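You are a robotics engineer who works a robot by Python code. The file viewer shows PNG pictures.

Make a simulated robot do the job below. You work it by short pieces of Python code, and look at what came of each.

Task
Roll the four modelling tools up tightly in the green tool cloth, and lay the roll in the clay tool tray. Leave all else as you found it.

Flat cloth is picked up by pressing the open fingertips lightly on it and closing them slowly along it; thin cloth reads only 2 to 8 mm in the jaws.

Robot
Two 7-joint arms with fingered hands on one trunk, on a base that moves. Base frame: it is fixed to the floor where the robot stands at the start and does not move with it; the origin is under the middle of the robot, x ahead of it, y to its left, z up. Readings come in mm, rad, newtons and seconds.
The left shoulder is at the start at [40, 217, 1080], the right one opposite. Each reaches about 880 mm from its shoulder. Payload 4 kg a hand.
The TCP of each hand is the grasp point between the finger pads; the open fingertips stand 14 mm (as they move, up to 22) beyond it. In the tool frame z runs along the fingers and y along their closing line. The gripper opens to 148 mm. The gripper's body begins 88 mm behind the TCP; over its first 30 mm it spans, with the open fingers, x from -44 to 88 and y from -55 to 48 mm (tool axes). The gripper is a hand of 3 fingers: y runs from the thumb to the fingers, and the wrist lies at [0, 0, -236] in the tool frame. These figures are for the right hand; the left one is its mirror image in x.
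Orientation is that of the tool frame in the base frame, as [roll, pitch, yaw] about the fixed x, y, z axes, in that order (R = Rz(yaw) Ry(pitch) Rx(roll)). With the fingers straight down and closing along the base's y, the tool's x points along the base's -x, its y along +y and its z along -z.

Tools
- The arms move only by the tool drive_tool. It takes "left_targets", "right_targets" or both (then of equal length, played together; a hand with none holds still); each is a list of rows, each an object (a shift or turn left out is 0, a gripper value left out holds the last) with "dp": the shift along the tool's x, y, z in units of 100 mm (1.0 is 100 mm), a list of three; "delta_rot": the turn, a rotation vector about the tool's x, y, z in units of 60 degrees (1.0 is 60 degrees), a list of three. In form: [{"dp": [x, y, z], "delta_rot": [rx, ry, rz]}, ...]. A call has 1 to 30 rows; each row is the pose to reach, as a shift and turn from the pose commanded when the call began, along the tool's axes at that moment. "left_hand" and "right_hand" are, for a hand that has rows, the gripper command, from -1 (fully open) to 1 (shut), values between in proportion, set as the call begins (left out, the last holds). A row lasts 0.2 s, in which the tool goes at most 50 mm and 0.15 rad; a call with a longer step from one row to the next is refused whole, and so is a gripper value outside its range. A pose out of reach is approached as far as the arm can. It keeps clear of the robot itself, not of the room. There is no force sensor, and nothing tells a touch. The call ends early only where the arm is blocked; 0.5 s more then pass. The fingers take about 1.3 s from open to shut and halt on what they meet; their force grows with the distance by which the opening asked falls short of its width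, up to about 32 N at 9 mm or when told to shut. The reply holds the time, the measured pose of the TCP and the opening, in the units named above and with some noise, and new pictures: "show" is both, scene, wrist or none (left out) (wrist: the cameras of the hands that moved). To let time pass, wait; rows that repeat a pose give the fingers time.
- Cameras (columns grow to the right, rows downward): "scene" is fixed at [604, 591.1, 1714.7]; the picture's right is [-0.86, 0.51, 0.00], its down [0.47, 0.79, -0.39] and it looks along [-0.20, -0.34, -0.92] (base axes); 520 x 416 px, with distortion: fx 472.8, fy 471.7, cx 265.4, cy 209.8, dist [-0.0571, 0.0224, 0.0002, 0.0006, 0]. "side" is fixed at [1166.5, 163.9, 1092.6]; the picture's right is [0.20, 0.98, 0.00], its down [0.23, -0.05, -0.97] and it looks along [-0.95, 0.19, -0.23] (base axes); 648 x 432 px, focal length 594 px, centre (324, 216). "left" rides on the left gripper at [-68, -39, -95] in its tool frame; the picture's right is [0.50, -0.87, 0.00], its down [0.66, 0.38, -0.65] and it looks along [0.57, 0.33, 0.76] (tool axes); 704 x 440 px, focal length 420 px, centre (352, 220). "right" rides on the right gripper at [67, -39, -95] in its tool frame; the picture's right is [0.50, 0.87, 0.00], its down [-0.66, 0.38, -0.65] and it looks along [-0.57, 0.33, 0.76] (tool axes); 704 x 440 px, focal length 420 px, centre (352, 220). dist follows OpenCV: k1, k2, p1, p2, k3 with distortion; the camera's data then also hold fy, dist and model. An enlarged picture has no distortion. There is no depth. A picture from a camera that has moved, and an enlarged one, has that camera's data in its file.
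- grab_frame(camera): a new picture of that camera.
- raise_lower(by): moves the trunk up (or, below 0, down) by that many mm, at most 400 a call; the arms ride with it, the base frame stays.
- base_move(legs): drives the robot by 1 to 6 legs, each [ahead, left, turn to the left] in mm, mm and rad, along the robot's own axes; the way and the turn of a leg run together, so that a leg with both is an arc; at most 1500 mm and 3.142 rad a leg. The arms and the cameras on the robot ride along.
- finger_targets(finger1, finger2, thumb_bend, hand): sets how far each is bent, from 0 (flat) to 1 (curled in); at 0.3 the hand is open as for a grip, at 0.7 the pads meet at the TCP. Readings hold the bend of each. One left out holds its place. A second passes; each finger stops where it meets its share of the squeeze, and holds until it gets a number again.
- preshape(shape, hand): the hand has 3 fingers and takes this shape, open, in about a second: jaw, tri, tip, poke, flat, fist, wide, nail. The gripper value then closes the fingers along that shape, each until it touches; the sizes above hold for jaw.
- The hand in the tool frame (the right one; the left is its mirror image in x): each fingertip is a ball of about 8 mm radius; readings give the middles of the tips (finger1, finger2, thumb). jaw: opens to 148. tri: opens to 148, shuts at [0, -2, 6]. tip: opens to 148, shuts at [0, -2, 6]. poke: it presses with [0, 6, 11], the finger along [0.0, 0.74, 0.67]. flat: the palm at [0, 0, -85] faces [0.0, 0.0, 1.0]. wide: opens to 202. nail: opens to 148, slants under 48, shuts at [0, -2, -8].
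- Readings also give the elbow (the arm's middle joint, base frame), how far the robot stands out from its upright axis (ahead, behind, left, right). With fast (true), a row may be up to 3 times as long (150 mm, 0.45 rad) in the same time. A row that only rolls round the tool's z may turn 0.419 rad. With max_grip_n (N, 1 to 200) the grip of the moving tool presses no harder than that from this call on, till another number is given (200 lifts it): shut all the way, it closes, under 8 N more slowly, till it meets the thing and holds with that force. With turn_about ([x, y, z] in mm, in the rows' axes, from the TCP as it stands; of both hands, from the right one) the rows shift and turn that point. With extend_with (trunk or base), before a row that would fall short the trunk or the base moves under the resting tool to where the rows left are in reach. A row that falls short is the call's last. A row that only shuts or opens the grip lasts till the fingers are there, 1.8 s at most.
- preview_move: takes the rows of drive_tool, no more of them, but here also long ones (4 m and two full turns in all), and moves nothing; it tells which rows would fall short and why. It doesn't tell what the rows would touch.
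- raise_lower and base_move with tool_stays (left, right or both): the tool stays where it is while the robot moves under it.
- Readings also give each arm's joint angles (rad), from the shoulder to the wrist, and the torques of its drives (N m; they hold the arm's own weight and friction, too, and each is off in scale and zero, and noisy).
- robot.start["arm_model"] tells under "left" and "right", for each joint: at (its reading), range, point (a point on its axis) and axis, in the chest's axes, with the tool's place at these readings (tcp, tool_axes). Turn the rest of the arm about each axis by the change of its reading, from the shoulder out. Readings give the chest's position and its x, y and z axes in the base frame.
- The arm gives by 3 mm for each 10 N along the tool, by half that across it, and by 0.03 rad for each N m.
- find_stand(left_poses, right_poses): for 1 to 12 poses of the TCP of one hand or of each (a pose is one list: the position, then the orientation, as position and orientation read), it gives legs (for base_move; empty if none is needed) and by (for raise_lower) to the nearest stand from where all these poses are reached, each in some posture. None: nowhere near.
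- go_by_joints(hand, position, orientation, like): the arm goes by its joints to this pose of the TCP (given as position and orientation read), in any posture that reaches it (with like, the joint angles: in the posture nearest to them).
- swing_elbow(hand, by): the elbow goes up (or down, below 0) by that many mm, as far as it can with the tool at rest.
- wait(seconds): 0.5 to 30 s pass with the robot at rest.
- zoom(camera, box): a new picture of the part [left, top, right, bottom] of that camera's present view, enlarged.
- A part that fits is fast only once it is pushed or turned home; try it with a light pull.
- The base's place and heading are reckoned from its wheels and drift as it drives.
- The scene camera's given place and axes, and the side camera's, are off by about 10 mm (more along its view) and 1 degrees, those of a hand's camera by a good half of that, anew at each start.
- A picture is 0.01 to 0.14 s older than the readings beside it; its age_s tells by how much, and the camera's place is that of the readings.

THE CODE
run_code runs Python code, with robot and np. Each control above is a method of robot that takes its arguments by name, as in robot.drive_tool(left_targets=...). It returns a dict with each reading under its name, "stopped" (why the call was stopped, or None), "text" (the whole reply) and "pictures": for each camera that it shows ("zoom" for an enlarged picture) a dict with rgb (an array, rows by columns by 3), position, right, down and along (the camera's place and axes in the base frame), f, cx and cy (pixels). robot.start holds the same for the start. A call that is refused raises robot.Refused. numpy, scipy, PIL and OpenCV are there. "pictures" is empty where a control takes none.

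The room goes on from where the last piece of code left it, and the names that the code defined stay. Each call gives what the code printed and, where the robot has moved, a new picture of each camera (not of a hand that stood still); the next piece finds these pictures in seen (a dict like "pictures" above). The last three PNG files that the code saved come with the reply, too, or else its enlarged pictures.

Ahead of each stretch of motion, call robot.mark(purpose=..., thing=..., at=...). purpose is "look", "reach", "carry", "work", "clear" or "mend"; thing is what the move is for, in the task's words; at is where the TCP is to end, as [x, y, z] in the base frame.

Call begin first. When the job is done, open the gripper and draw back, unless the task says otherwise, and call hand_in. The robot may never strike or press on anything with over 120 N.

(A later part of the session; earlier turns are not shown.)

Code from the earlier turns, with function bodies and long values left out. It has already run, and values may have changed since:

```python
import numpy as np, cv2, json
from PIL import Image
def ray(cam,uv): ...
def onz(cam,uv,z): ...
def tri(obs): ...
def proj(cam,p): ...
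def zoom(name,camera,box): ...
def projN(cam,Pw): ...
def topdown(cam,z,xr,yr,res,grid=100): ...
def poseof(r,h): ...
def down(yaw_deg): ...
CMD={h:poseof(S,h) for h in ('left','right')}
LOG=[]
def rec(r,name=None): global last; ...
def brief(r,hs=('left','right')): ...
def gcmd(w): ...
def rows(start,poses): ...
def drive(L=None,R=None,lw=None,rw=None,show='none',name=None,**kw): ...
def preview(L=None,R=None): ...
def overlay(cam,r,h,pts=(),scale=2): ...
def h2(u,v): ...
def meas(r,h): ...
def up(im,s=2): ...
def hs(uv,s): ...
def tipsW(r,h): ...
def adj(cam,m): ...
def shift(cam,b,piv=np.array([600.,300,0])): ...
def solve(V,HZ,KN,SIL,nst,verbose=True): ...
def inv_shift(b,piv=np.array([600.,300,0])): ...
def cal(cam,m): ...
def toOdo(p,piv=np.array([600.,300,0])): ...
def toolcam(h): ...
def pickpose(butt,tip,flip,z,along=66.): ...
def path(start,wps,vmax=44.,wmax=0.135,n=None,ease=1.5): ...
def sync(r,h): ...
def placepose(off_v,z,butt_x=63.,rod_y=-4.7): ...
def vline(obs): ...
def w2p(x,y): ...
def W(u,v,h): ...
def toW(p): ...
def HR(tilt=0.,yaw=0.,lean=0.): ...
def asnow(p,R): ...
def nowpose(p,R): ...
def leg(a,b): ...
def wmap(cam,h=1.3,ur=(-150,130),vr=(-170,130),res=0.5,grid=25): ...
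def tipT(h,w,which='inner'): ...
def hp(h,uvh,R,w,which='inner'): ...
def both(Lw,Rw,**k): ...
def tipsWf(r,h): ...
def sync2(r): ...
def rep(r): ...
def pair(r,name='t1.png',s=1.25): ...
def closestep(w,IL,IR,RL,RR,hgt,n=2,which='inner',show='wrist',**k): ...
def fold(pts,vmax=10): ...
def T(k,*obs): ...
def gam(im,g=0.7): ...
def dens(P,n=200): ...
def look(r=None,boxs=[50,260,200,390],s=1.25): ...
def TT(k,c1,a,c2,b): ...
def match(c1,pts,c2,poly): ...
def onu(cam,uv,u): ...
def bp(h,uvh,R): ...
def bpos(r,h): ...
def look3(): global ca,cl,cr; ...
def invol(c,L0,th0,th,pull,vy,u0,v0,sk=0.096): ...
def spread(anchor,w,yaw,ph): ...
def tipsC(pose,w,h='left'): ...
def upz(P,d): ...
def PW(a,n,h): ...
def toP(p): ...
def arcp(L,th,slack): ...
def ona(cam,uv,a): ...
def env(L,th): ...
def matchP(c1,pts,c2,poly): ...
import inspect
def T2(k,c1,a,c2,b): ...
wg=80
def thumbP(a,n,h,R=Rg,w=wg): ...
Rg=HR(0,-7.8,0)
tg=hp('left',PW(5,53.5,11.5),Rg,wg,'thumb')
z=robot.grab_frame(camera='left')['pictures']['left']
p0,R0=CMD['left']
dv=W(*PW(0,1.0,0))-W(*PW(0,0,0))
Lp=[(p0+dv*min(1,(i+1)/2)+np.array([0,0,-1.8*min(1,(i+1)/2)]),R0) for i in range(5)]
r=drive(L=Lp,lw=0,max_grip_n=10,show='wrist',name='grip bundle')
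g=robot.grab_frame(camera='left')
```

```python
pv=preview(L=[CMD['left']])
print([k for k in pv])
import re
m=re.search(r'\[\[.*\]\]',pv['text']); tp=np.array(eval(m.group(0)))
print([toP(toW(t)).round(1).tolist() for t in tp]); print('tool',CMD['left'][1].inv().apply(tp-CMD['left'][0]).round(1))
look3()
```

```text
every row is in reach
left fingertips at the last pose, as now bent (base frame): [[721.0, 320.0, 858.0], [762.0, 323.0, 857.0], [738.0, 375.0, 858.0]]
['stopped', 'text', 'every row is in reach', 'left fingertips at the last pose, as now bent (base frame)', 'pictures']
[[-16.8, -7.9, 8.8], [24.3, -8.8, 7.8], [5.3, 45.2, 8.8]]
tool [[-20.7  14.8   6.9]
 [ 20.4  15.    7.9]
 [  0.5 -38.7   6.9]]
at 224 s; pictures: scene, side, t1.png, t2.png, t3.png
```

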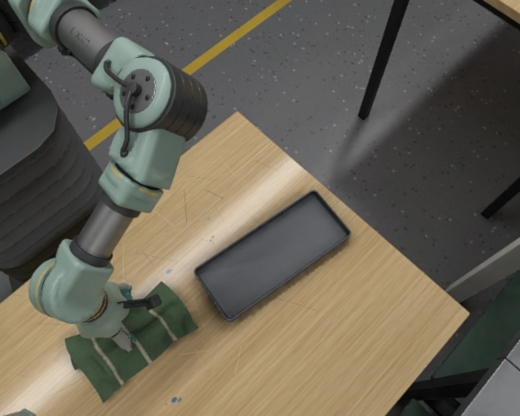

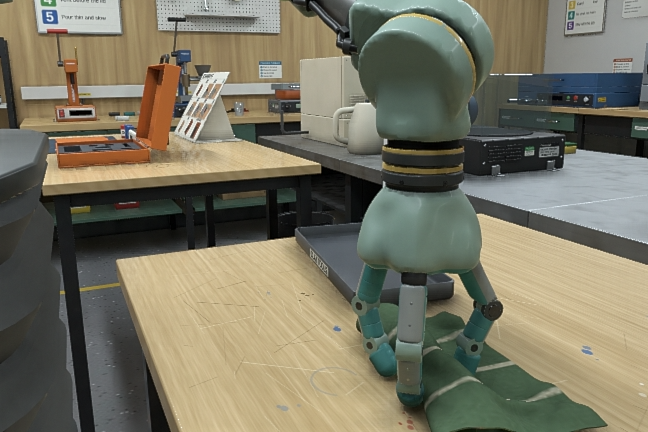

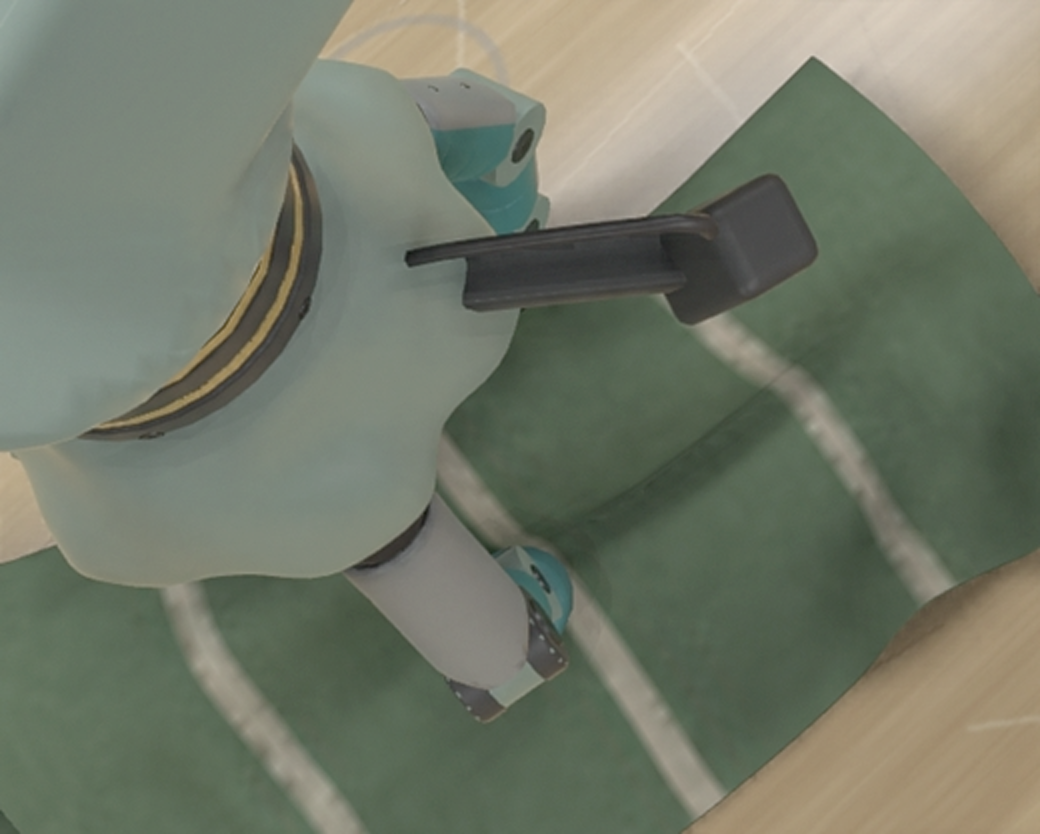

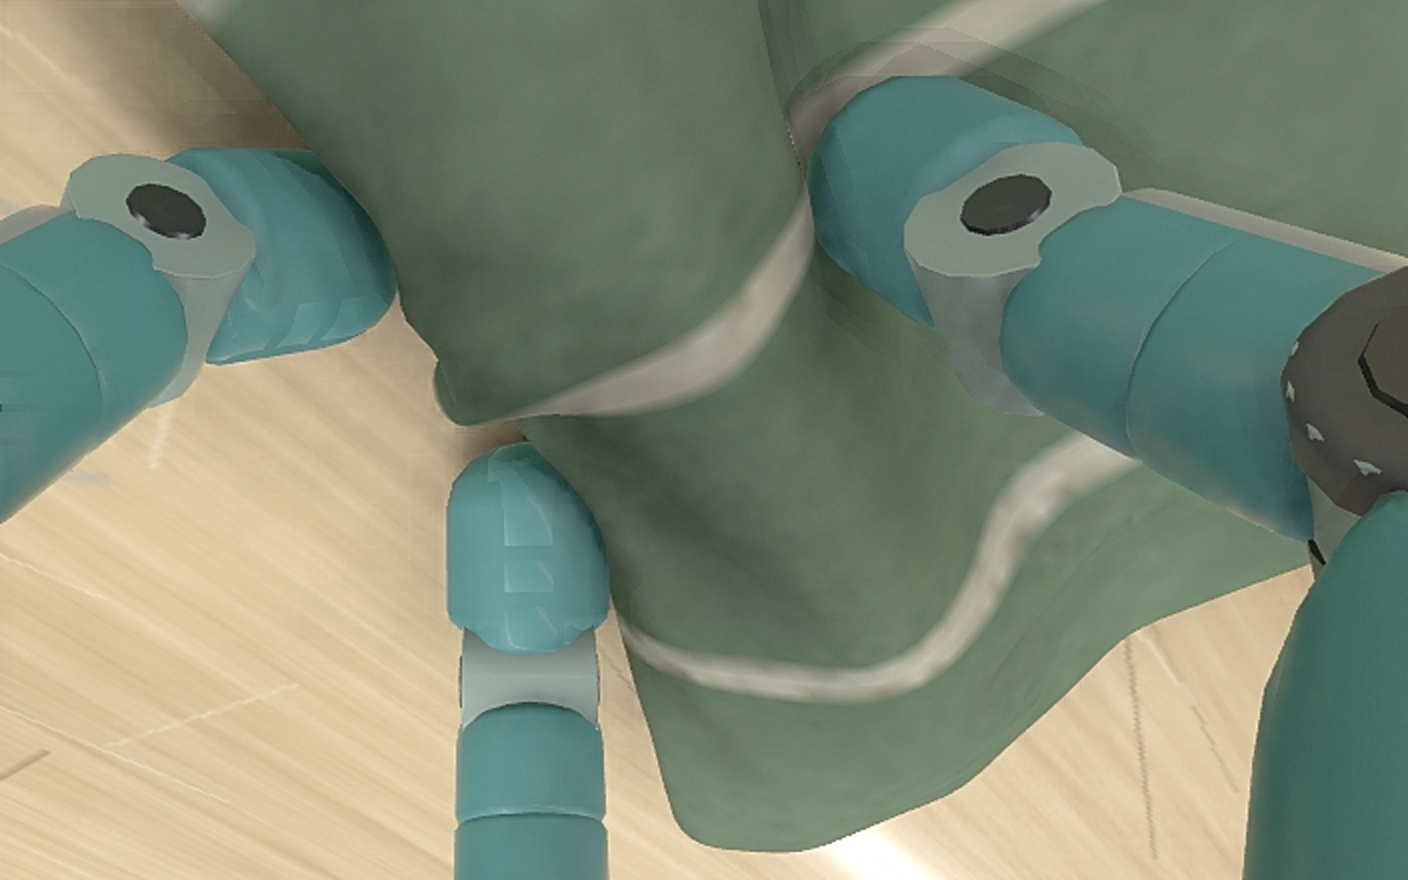

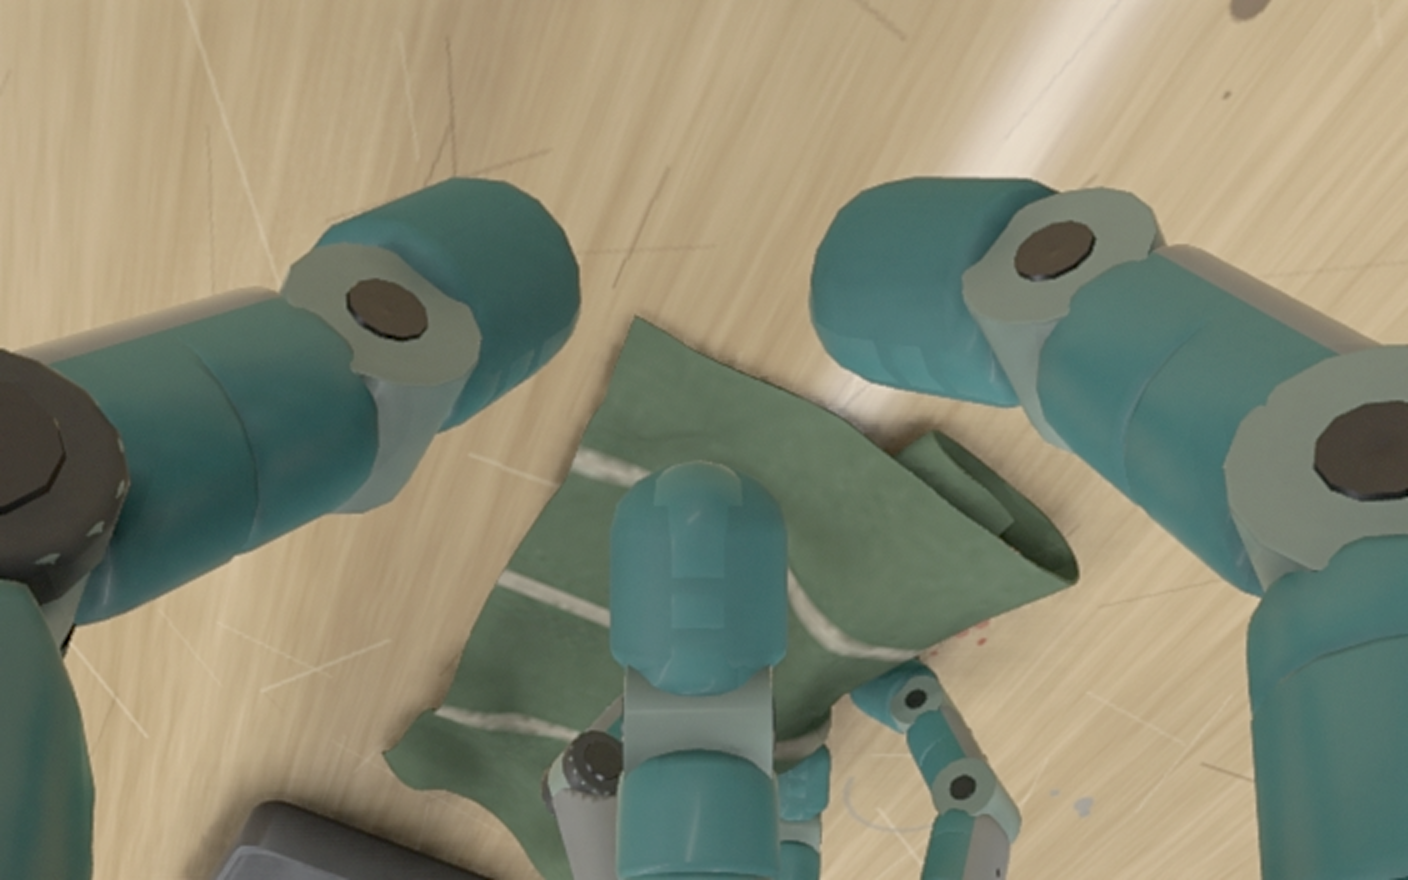

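```python
robot.mark(purpose='mend',thing='roll of tools in the green tool cloth',at=[float(x) for x in CMD['left'][0]])
r=robot.finger_targets(finger1=0.545,finger2=0.545,thumb_bend=0.7,hand='left')
print([toP(t).round(1).tolist() for t in tipsWf(r,'left')],r['left_grip_width'],r['left_bend'],r['left_fingertips']); print(r['text'][:200])
C=look()
```

```text
[[-26.8, -13.4, 12.7], [35.7, -12.6, 12.0], [6.2, 39.0, 8.9]] 47.0 [0.54, 0.55, 0.62] [[-31.4, 20.5, 6.2], [31.1, 18.2, 7.1], [0.3, -32.6, 10.8]]
time_s: 225.0
left_position: [741.4, 336.2, 868.5]
left_orientation: [-3.129, -0.003, 0.069]
left_grip_width: 47.0
left_shape: fingers
left_bend: [0.54, 0.55, 0.62]
left_fingertips: [[-31.4, 20.5, 6.2
at 225 s; pictures: scene, left, side, t1.png, t2.png, t3.png
```

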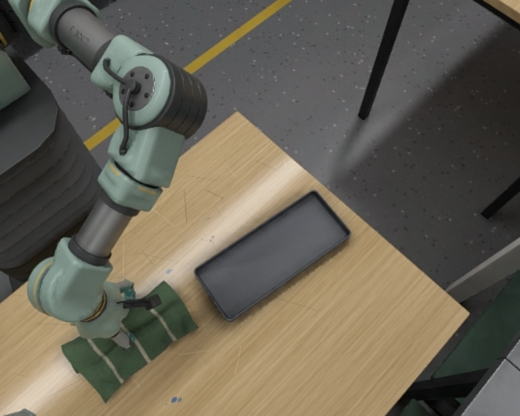

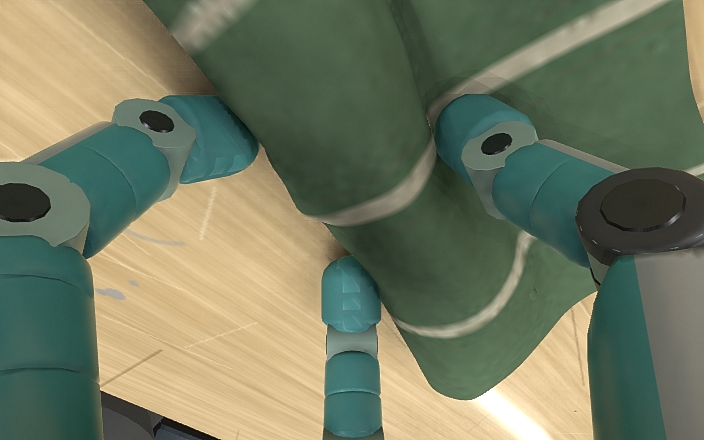

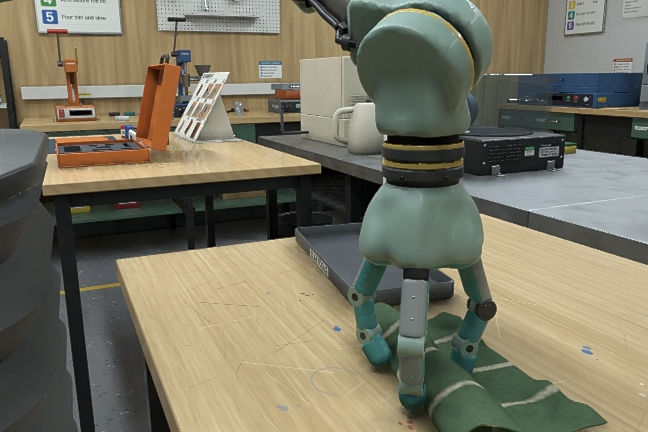

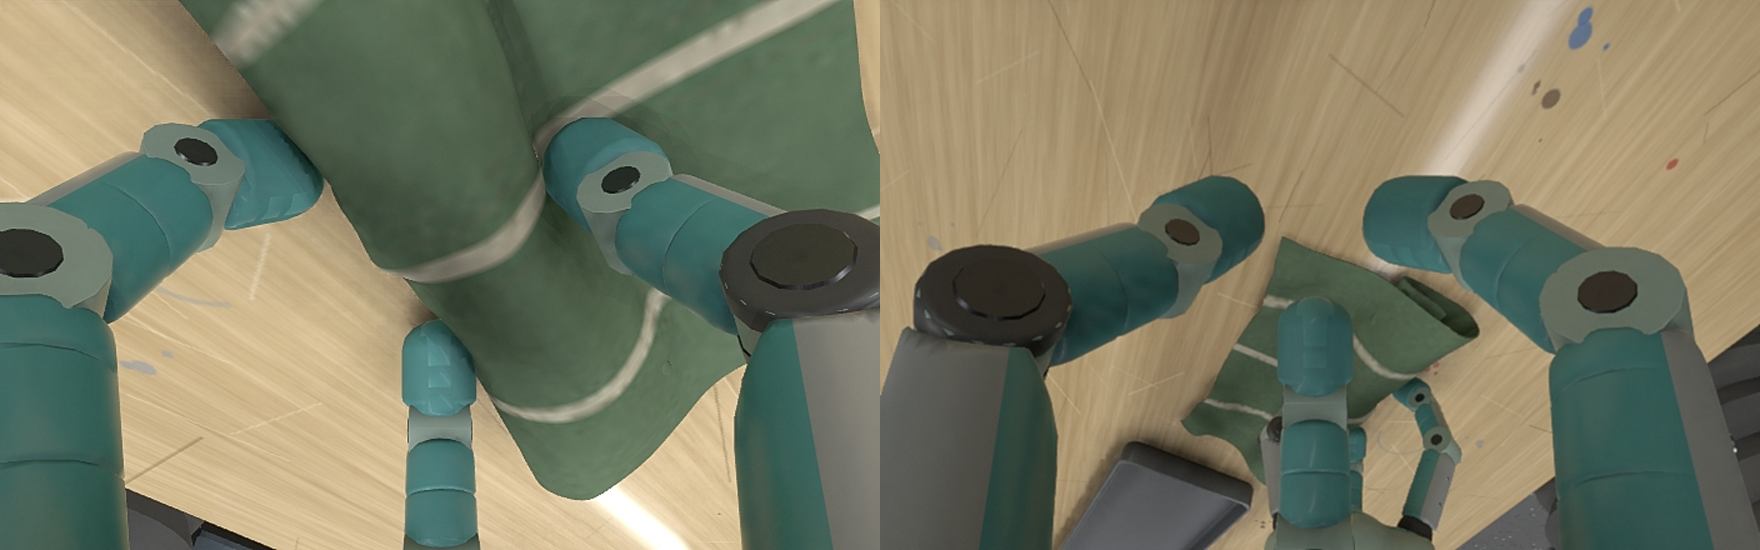

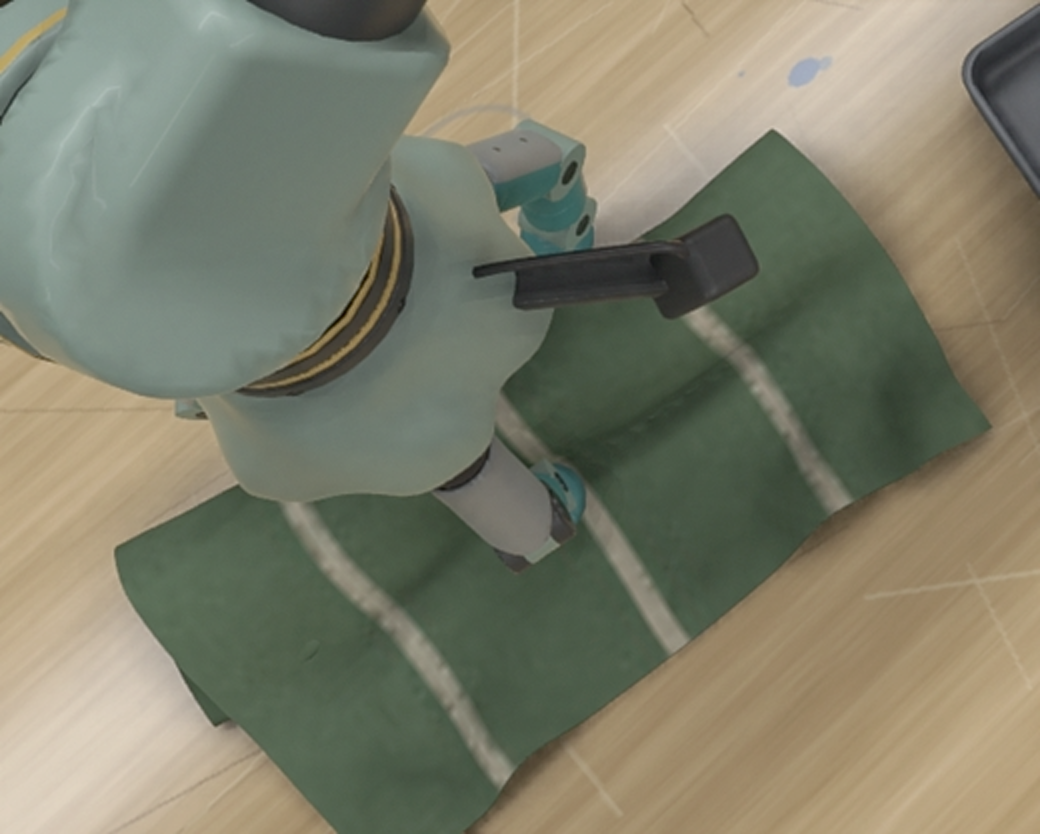

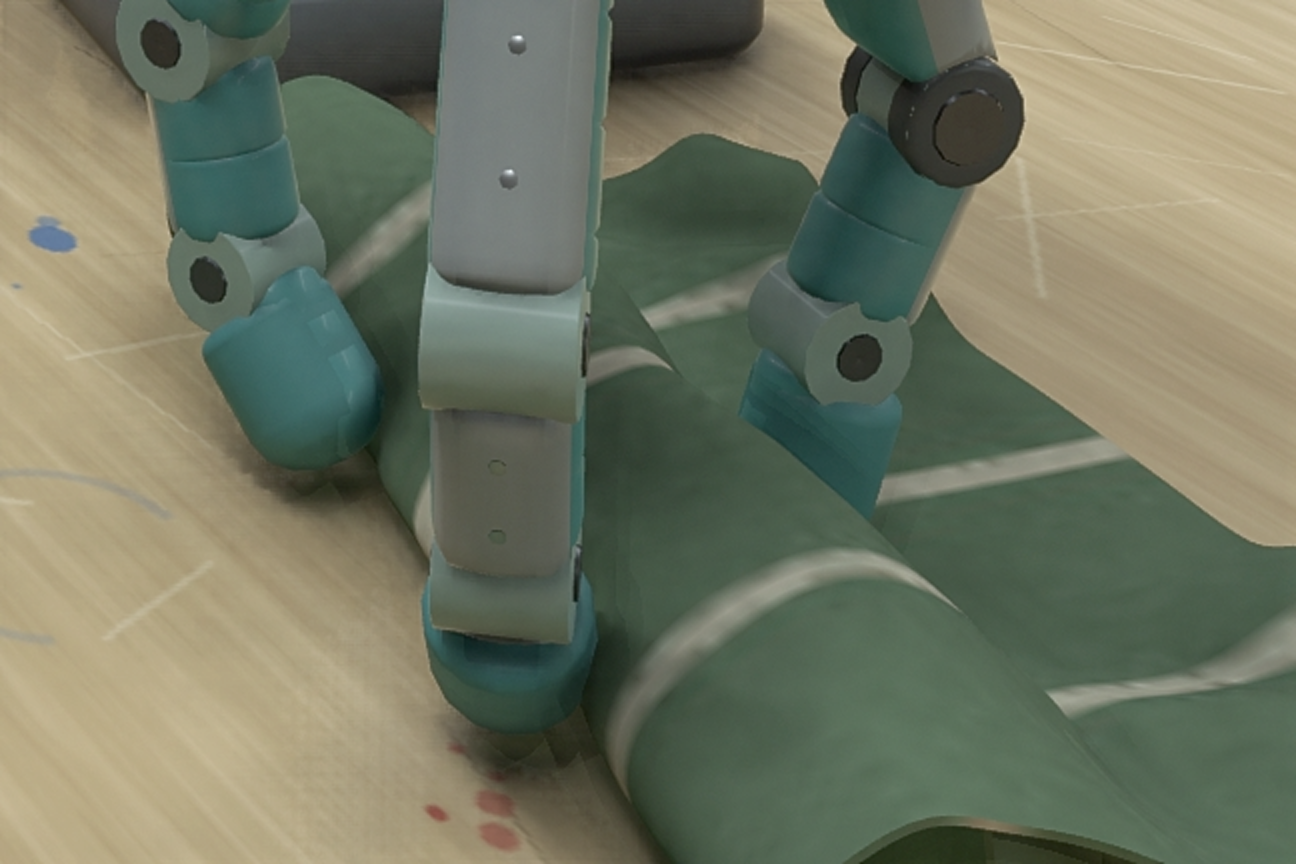

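```python
robot.mark(purpose='carry',thing='roll of tools in the green tool cloth',at=[float(x) for x in W(-277,100,22)])
Lp=path(CMD['left'],[(CMD['left'][0]+np.array([0,0,30.]),CMD['left'][1])],vmax=7.)
r=drive(L=Lp,show='wrist',name='lift bundle')
print([toP(t).round(1).tolist() for t in tipsWf(r,'left')],r['left_grip_width'],r['left_bend'],r['left_fingertips']); print(r['text'][:200])
C=look()
```

```text
[[-30.9, -14.5, 37.8], [36.4, -15.1, 37.7], [4.5, 31.3, 34.6]] 43.7 [0.53, 0.54, 0.64] [[-34.4, 19.6, 7.3], [32.9, 18.6, 7.2], [-0.1, -27.0, 10.1]]
time_s: 226.8
left_position: [740.1, 334.4, 894.1]
left_orientation: [3.135, 0.003, 0.07]
left_grip_width: 43.7
left_shape: fingers
left_bend: [0.53, 0.54, 0.64]
left_fingertips: [[-34.4, 19.6, 7.3],
at 228 s; pictures: scene, left, side, t1.png, t2.png, t3.png
```

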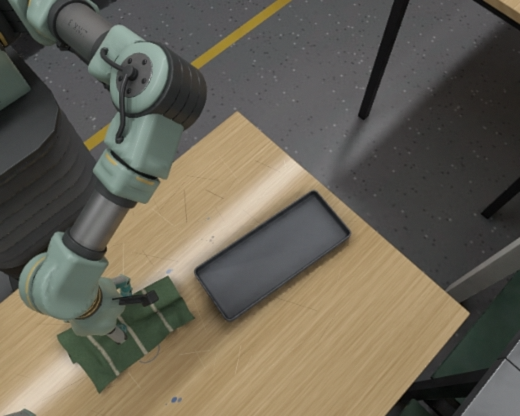

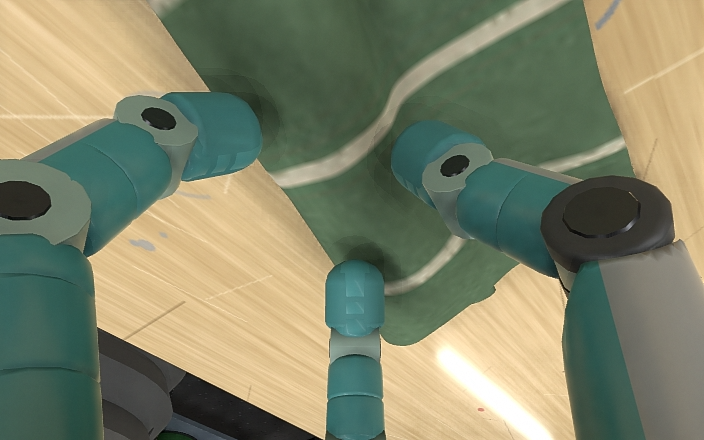

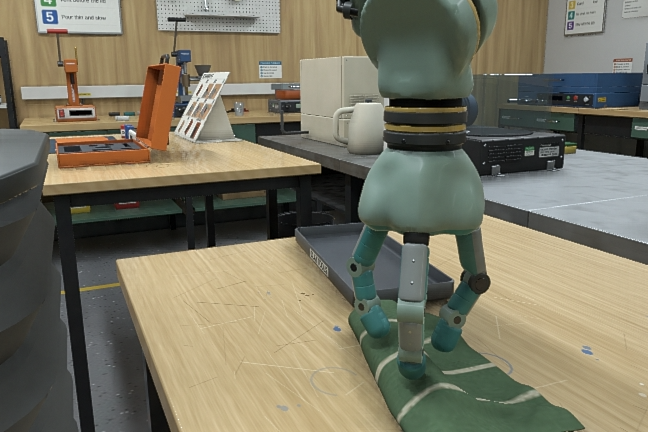

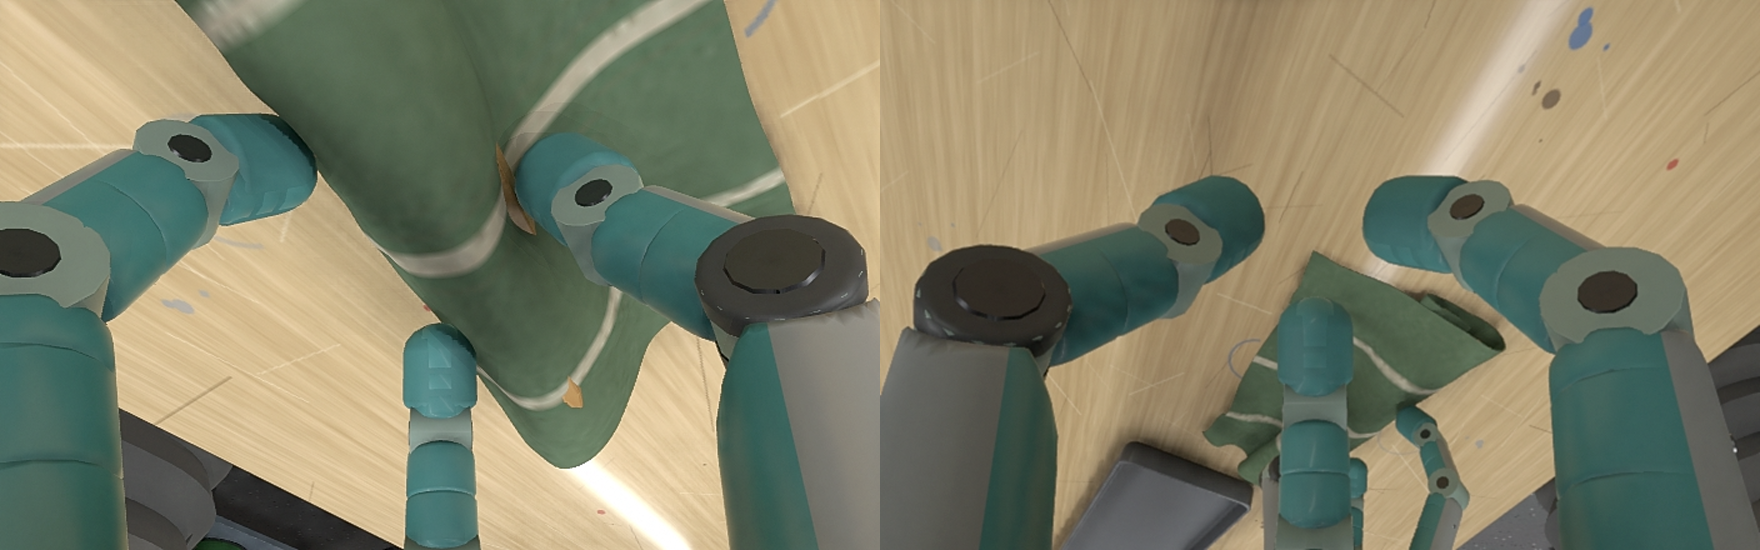

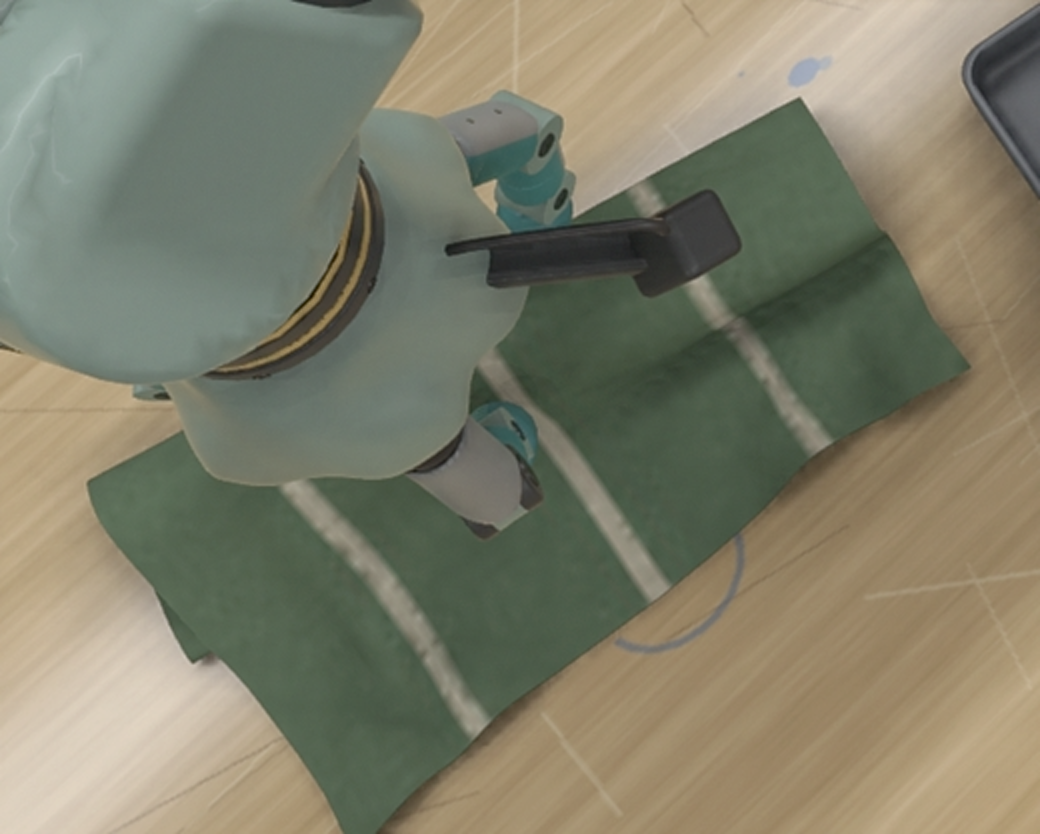

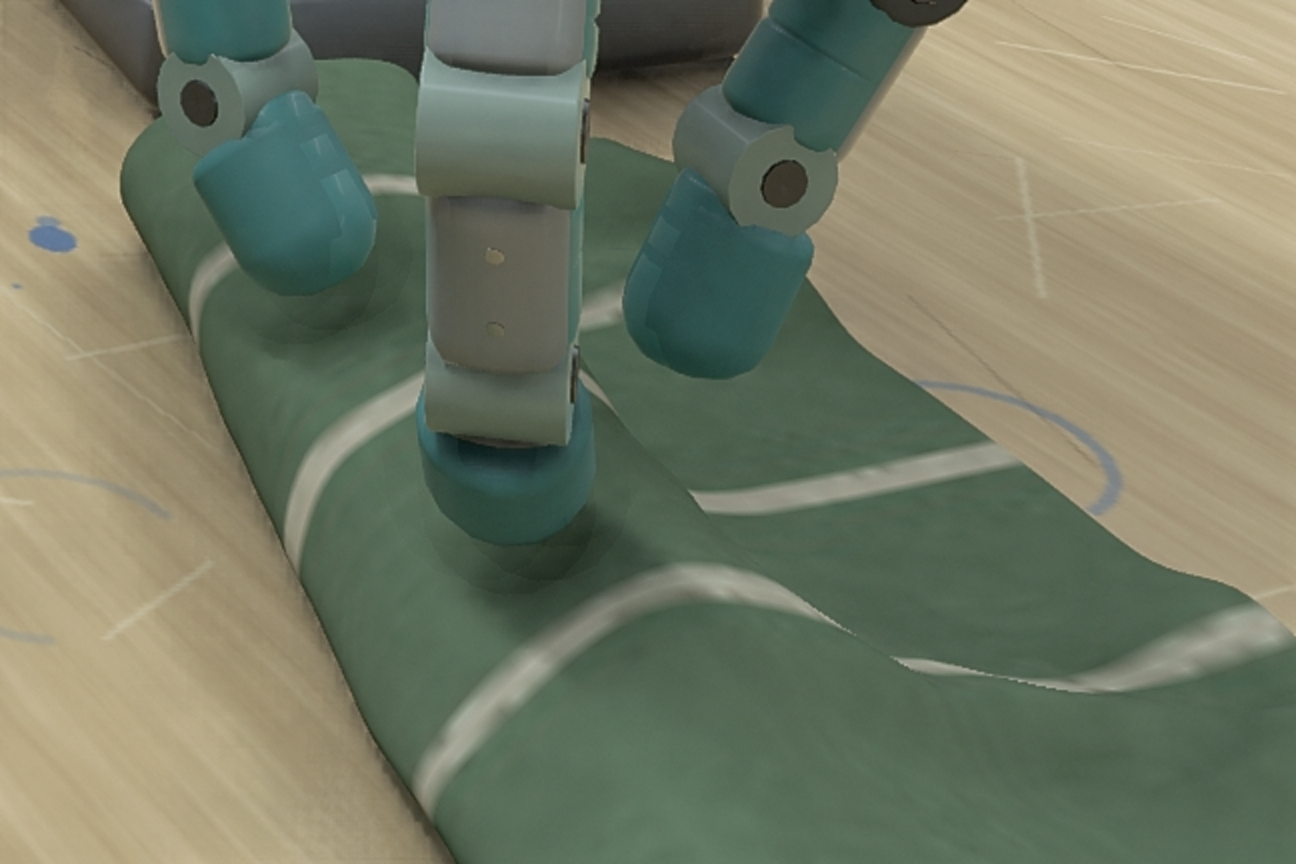

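```python
C=look()
zr=robot.zoom(camera='right',box=[300,170,530,400])['pictures']['zoom']; cr=cal(zr,'right')
Image.fromarray(up(gam(zr['rgb']),2)).save('t2.png')
for a,pts in ((-52,[(197,335),(198,295),(228,255),(375,185),(415,185),(590,315),(620,300)]),
              (3,[(295,570),(298,510),(340,440),(420,385),(585,380),(615,412),(700,503),(850,480),(1010,452)]),
              (58,[(425,795),(450,750),(520,680),(610,610),(700,578),(780,595),(850,632),(930,665),(1090,685),(1180,660),(1270,618)])):
    print(a,[ona(C['side'],h2(*q),a)[1:].round(1).tolist() for q in pts])
```

```text
-52 [[-20.8, 13.9], [-20.7, 20.1], [-16.1, 25.7], [6.6, 33.4], [13.0, 32.5], [41.8, 7.8], [46.7, 9.5]]
3 [[-27.8, 6.8], [-27.5, 15.2], [-21.8, 24.2], [-10.7, 30.2], [13.0, 27.2], [17.5, 22.0], [30.7, 6.6], [53.4, 6.2], [78.4, 6.4]]
58 [[-34.1, 8.2], [-31.1, 13.4], [-22.4, 20.8], [-11.2, 27.7], [0.3, 29.7], [10.9, 25.7], [20.5, 19.2], [31.6, 12.8], [54.2, 6.0], [66.9, 7.1], [79.6, 10.6]]
at 228 s; pictures: t1.png, t3.png, t2.png
```

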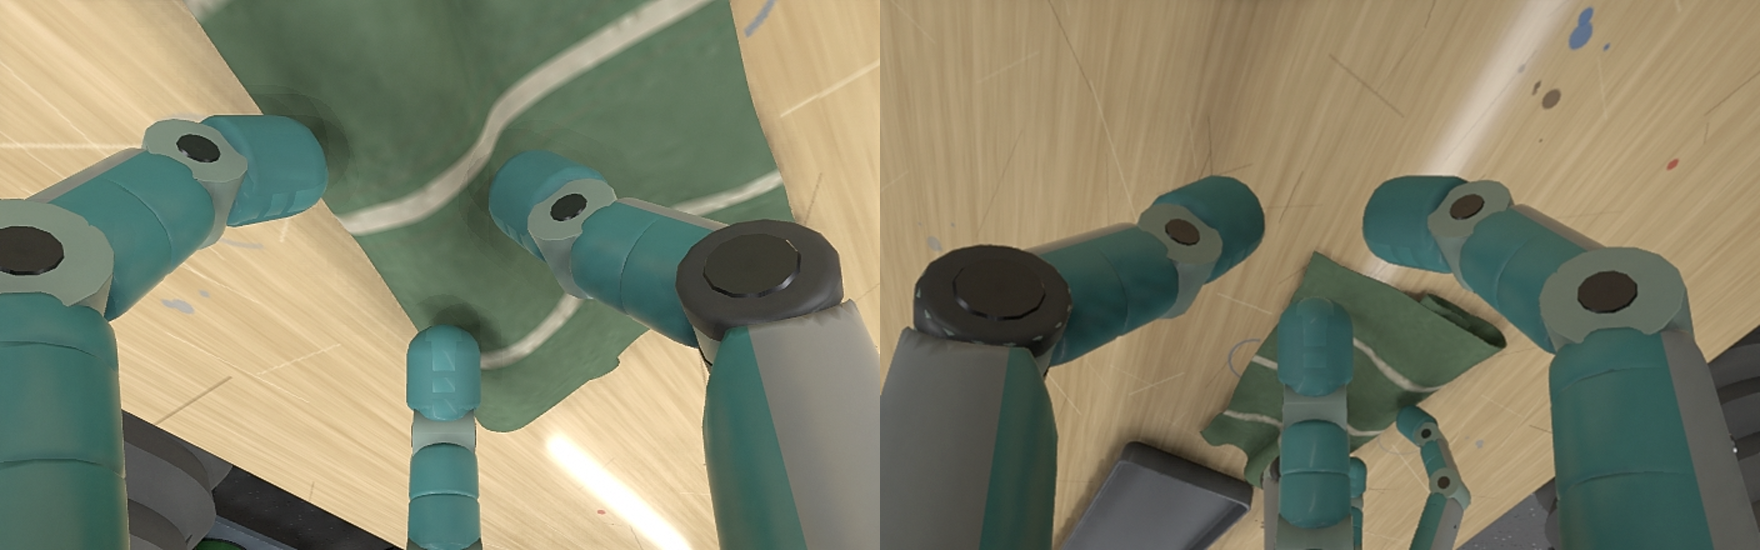

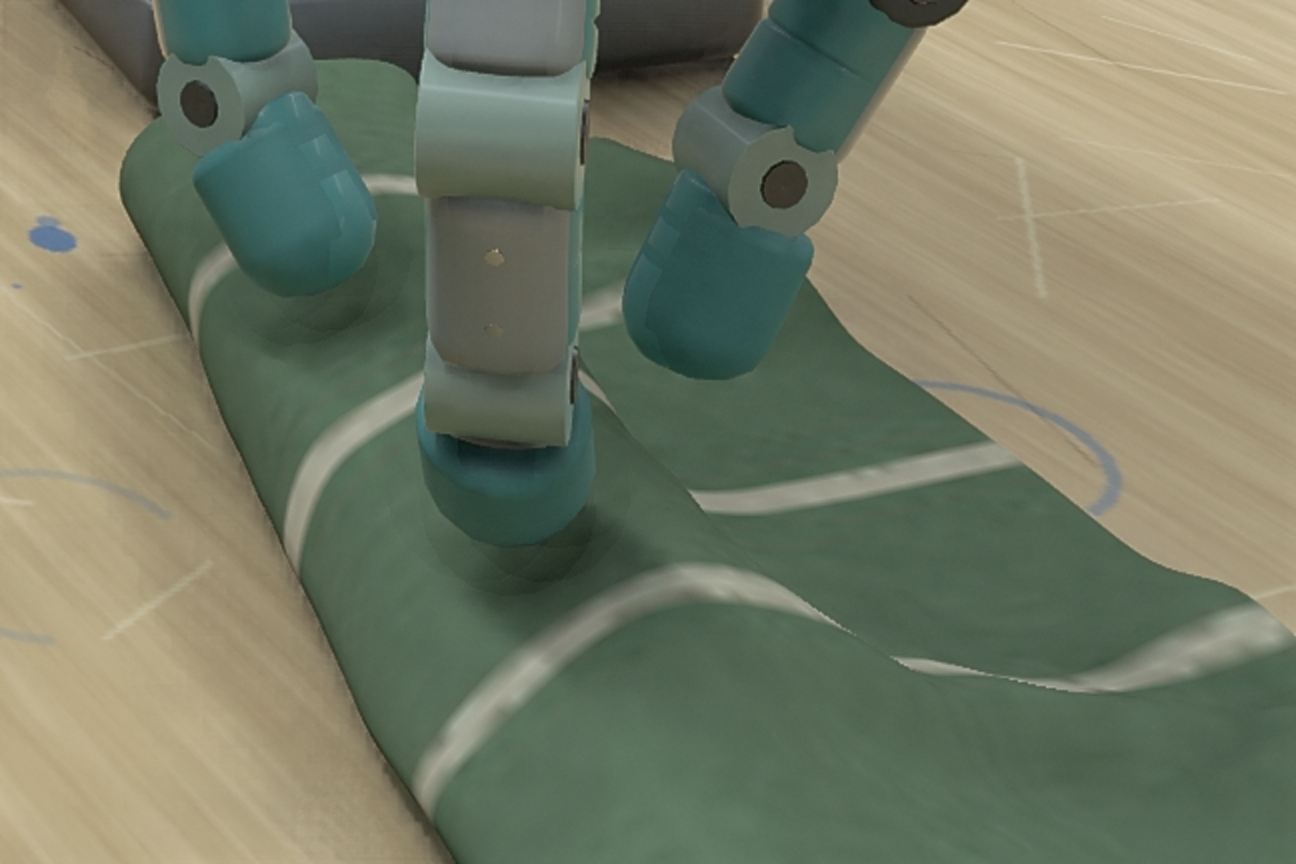

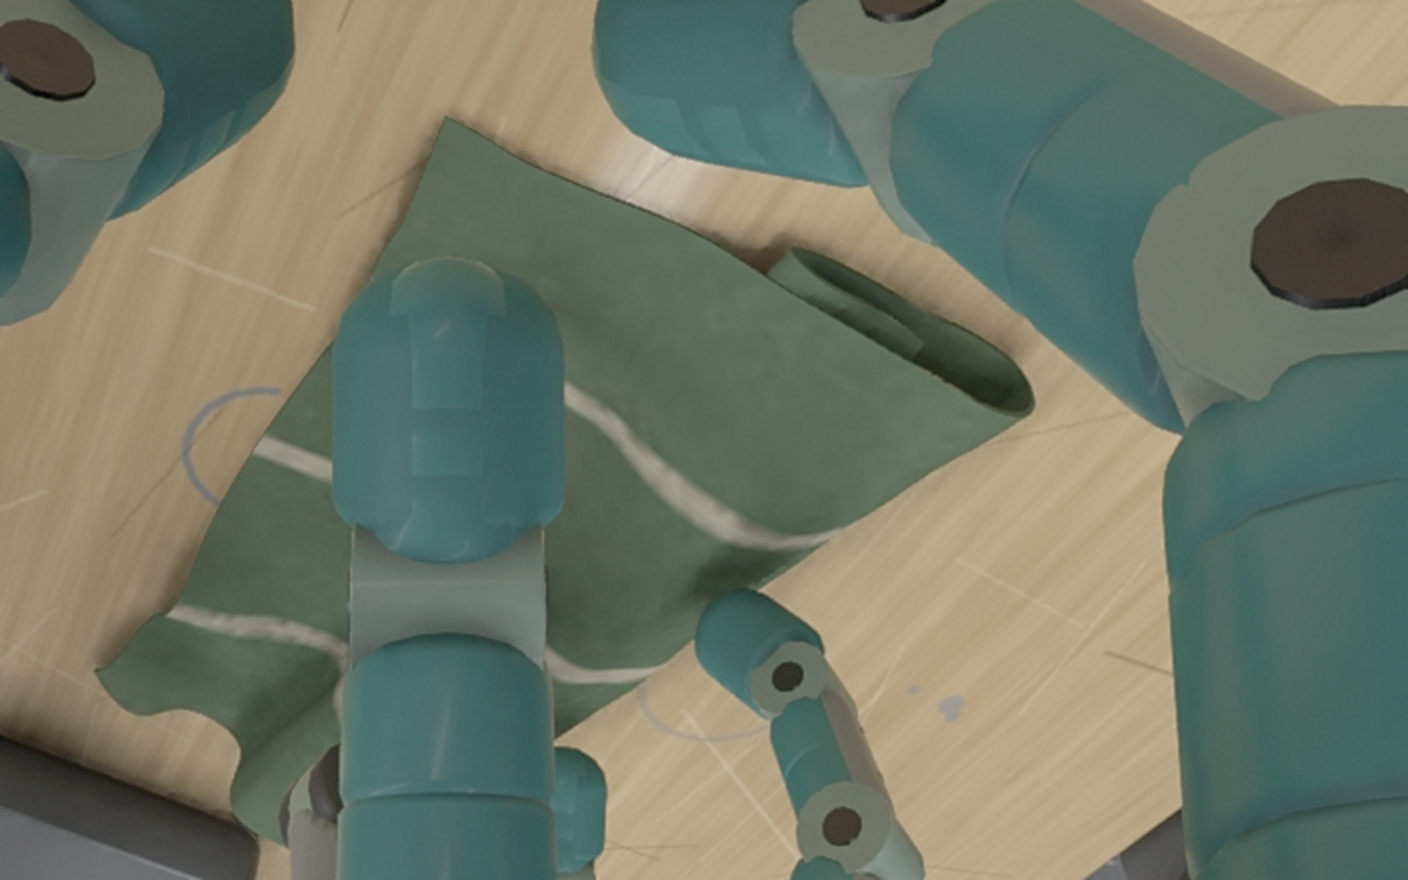

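```python
import os
print(sorted(os.listdir('.'))[:80])
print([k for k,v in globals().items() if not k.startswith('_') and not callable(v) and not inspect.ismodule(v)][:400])
print(type(LOG), len(LOG))
```

```text
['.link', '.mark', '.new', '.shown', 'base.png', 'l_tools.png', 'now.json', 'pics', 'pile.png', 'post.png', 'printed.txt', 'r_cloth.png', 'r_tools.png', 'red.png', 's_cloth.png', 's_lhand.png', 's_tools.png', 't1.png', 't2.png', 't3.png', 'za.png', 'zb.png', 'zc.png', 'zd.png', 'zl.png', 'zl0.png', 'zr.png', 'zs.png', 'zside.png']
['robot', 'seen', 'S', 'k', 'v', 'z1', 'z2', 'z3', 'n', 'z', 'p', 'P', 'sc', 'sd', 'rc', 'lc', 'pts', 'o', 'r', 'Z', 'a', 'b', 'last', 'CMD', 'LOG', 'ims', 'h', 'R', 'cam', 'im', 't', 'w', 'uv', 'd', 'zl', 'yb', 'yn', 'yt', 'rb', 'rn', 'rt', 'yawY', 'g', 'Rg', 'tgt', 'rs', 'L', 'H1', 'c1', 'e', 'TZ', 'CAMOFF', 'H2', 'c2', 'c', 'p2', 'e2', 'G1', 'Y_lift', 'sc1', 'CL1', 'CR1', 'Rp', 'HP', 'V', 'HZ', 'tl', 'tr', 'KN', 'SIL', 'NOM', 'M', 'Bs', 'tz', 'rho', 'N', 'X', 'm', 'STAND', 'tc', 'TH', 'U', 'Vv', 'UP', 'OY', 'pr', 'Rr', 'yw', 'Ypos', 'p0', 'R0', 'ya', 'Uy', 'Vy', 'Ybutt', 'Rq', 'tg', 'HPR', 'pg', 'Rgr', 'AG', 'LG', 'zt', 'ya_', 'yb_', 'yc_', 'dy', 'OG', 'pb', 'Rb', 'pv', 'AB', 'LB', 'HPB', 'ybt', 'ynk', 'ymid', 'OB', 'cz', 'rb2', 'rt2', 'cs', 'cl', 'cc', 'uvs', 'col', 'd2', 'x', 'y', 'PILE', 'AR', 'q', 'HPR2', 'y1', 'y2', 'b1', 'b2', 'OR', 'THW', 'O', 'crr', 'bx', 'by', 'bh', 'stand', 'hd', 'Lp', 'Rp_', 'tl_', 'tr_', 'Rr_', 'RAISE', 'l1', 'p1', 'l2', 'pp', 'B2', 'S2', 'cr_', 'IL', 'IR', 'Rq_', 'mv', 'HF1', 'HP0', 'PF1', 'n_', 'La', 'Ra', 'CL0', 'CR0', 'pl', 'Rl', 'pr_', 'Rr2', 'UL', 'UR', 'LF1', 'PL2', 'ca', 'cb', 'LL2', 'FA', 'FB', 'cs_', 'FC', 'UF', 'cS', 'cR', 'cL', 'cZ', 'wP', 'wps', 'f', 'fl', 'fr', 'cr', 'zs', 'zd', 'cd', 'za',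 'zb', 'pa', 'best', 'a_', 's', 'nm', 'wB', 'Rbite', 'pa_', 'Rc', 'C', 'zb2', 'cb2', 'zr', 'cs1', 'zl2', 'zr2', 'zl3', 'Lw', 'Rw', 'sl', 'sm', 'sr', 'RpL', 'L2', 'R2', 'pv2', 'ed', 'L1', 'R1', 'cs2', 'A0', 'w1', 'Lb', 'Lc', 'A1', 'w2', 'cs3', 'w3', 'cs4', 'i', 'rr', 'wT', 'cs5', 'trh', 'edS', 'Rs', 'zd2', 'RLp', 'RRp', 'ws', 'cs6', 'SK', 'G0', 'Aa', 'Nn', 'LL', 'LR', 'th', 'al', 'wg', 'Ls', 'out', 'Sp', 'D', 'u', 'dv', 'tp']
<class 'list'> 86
at 228 s; pictures: none, as the robot has not moved
```

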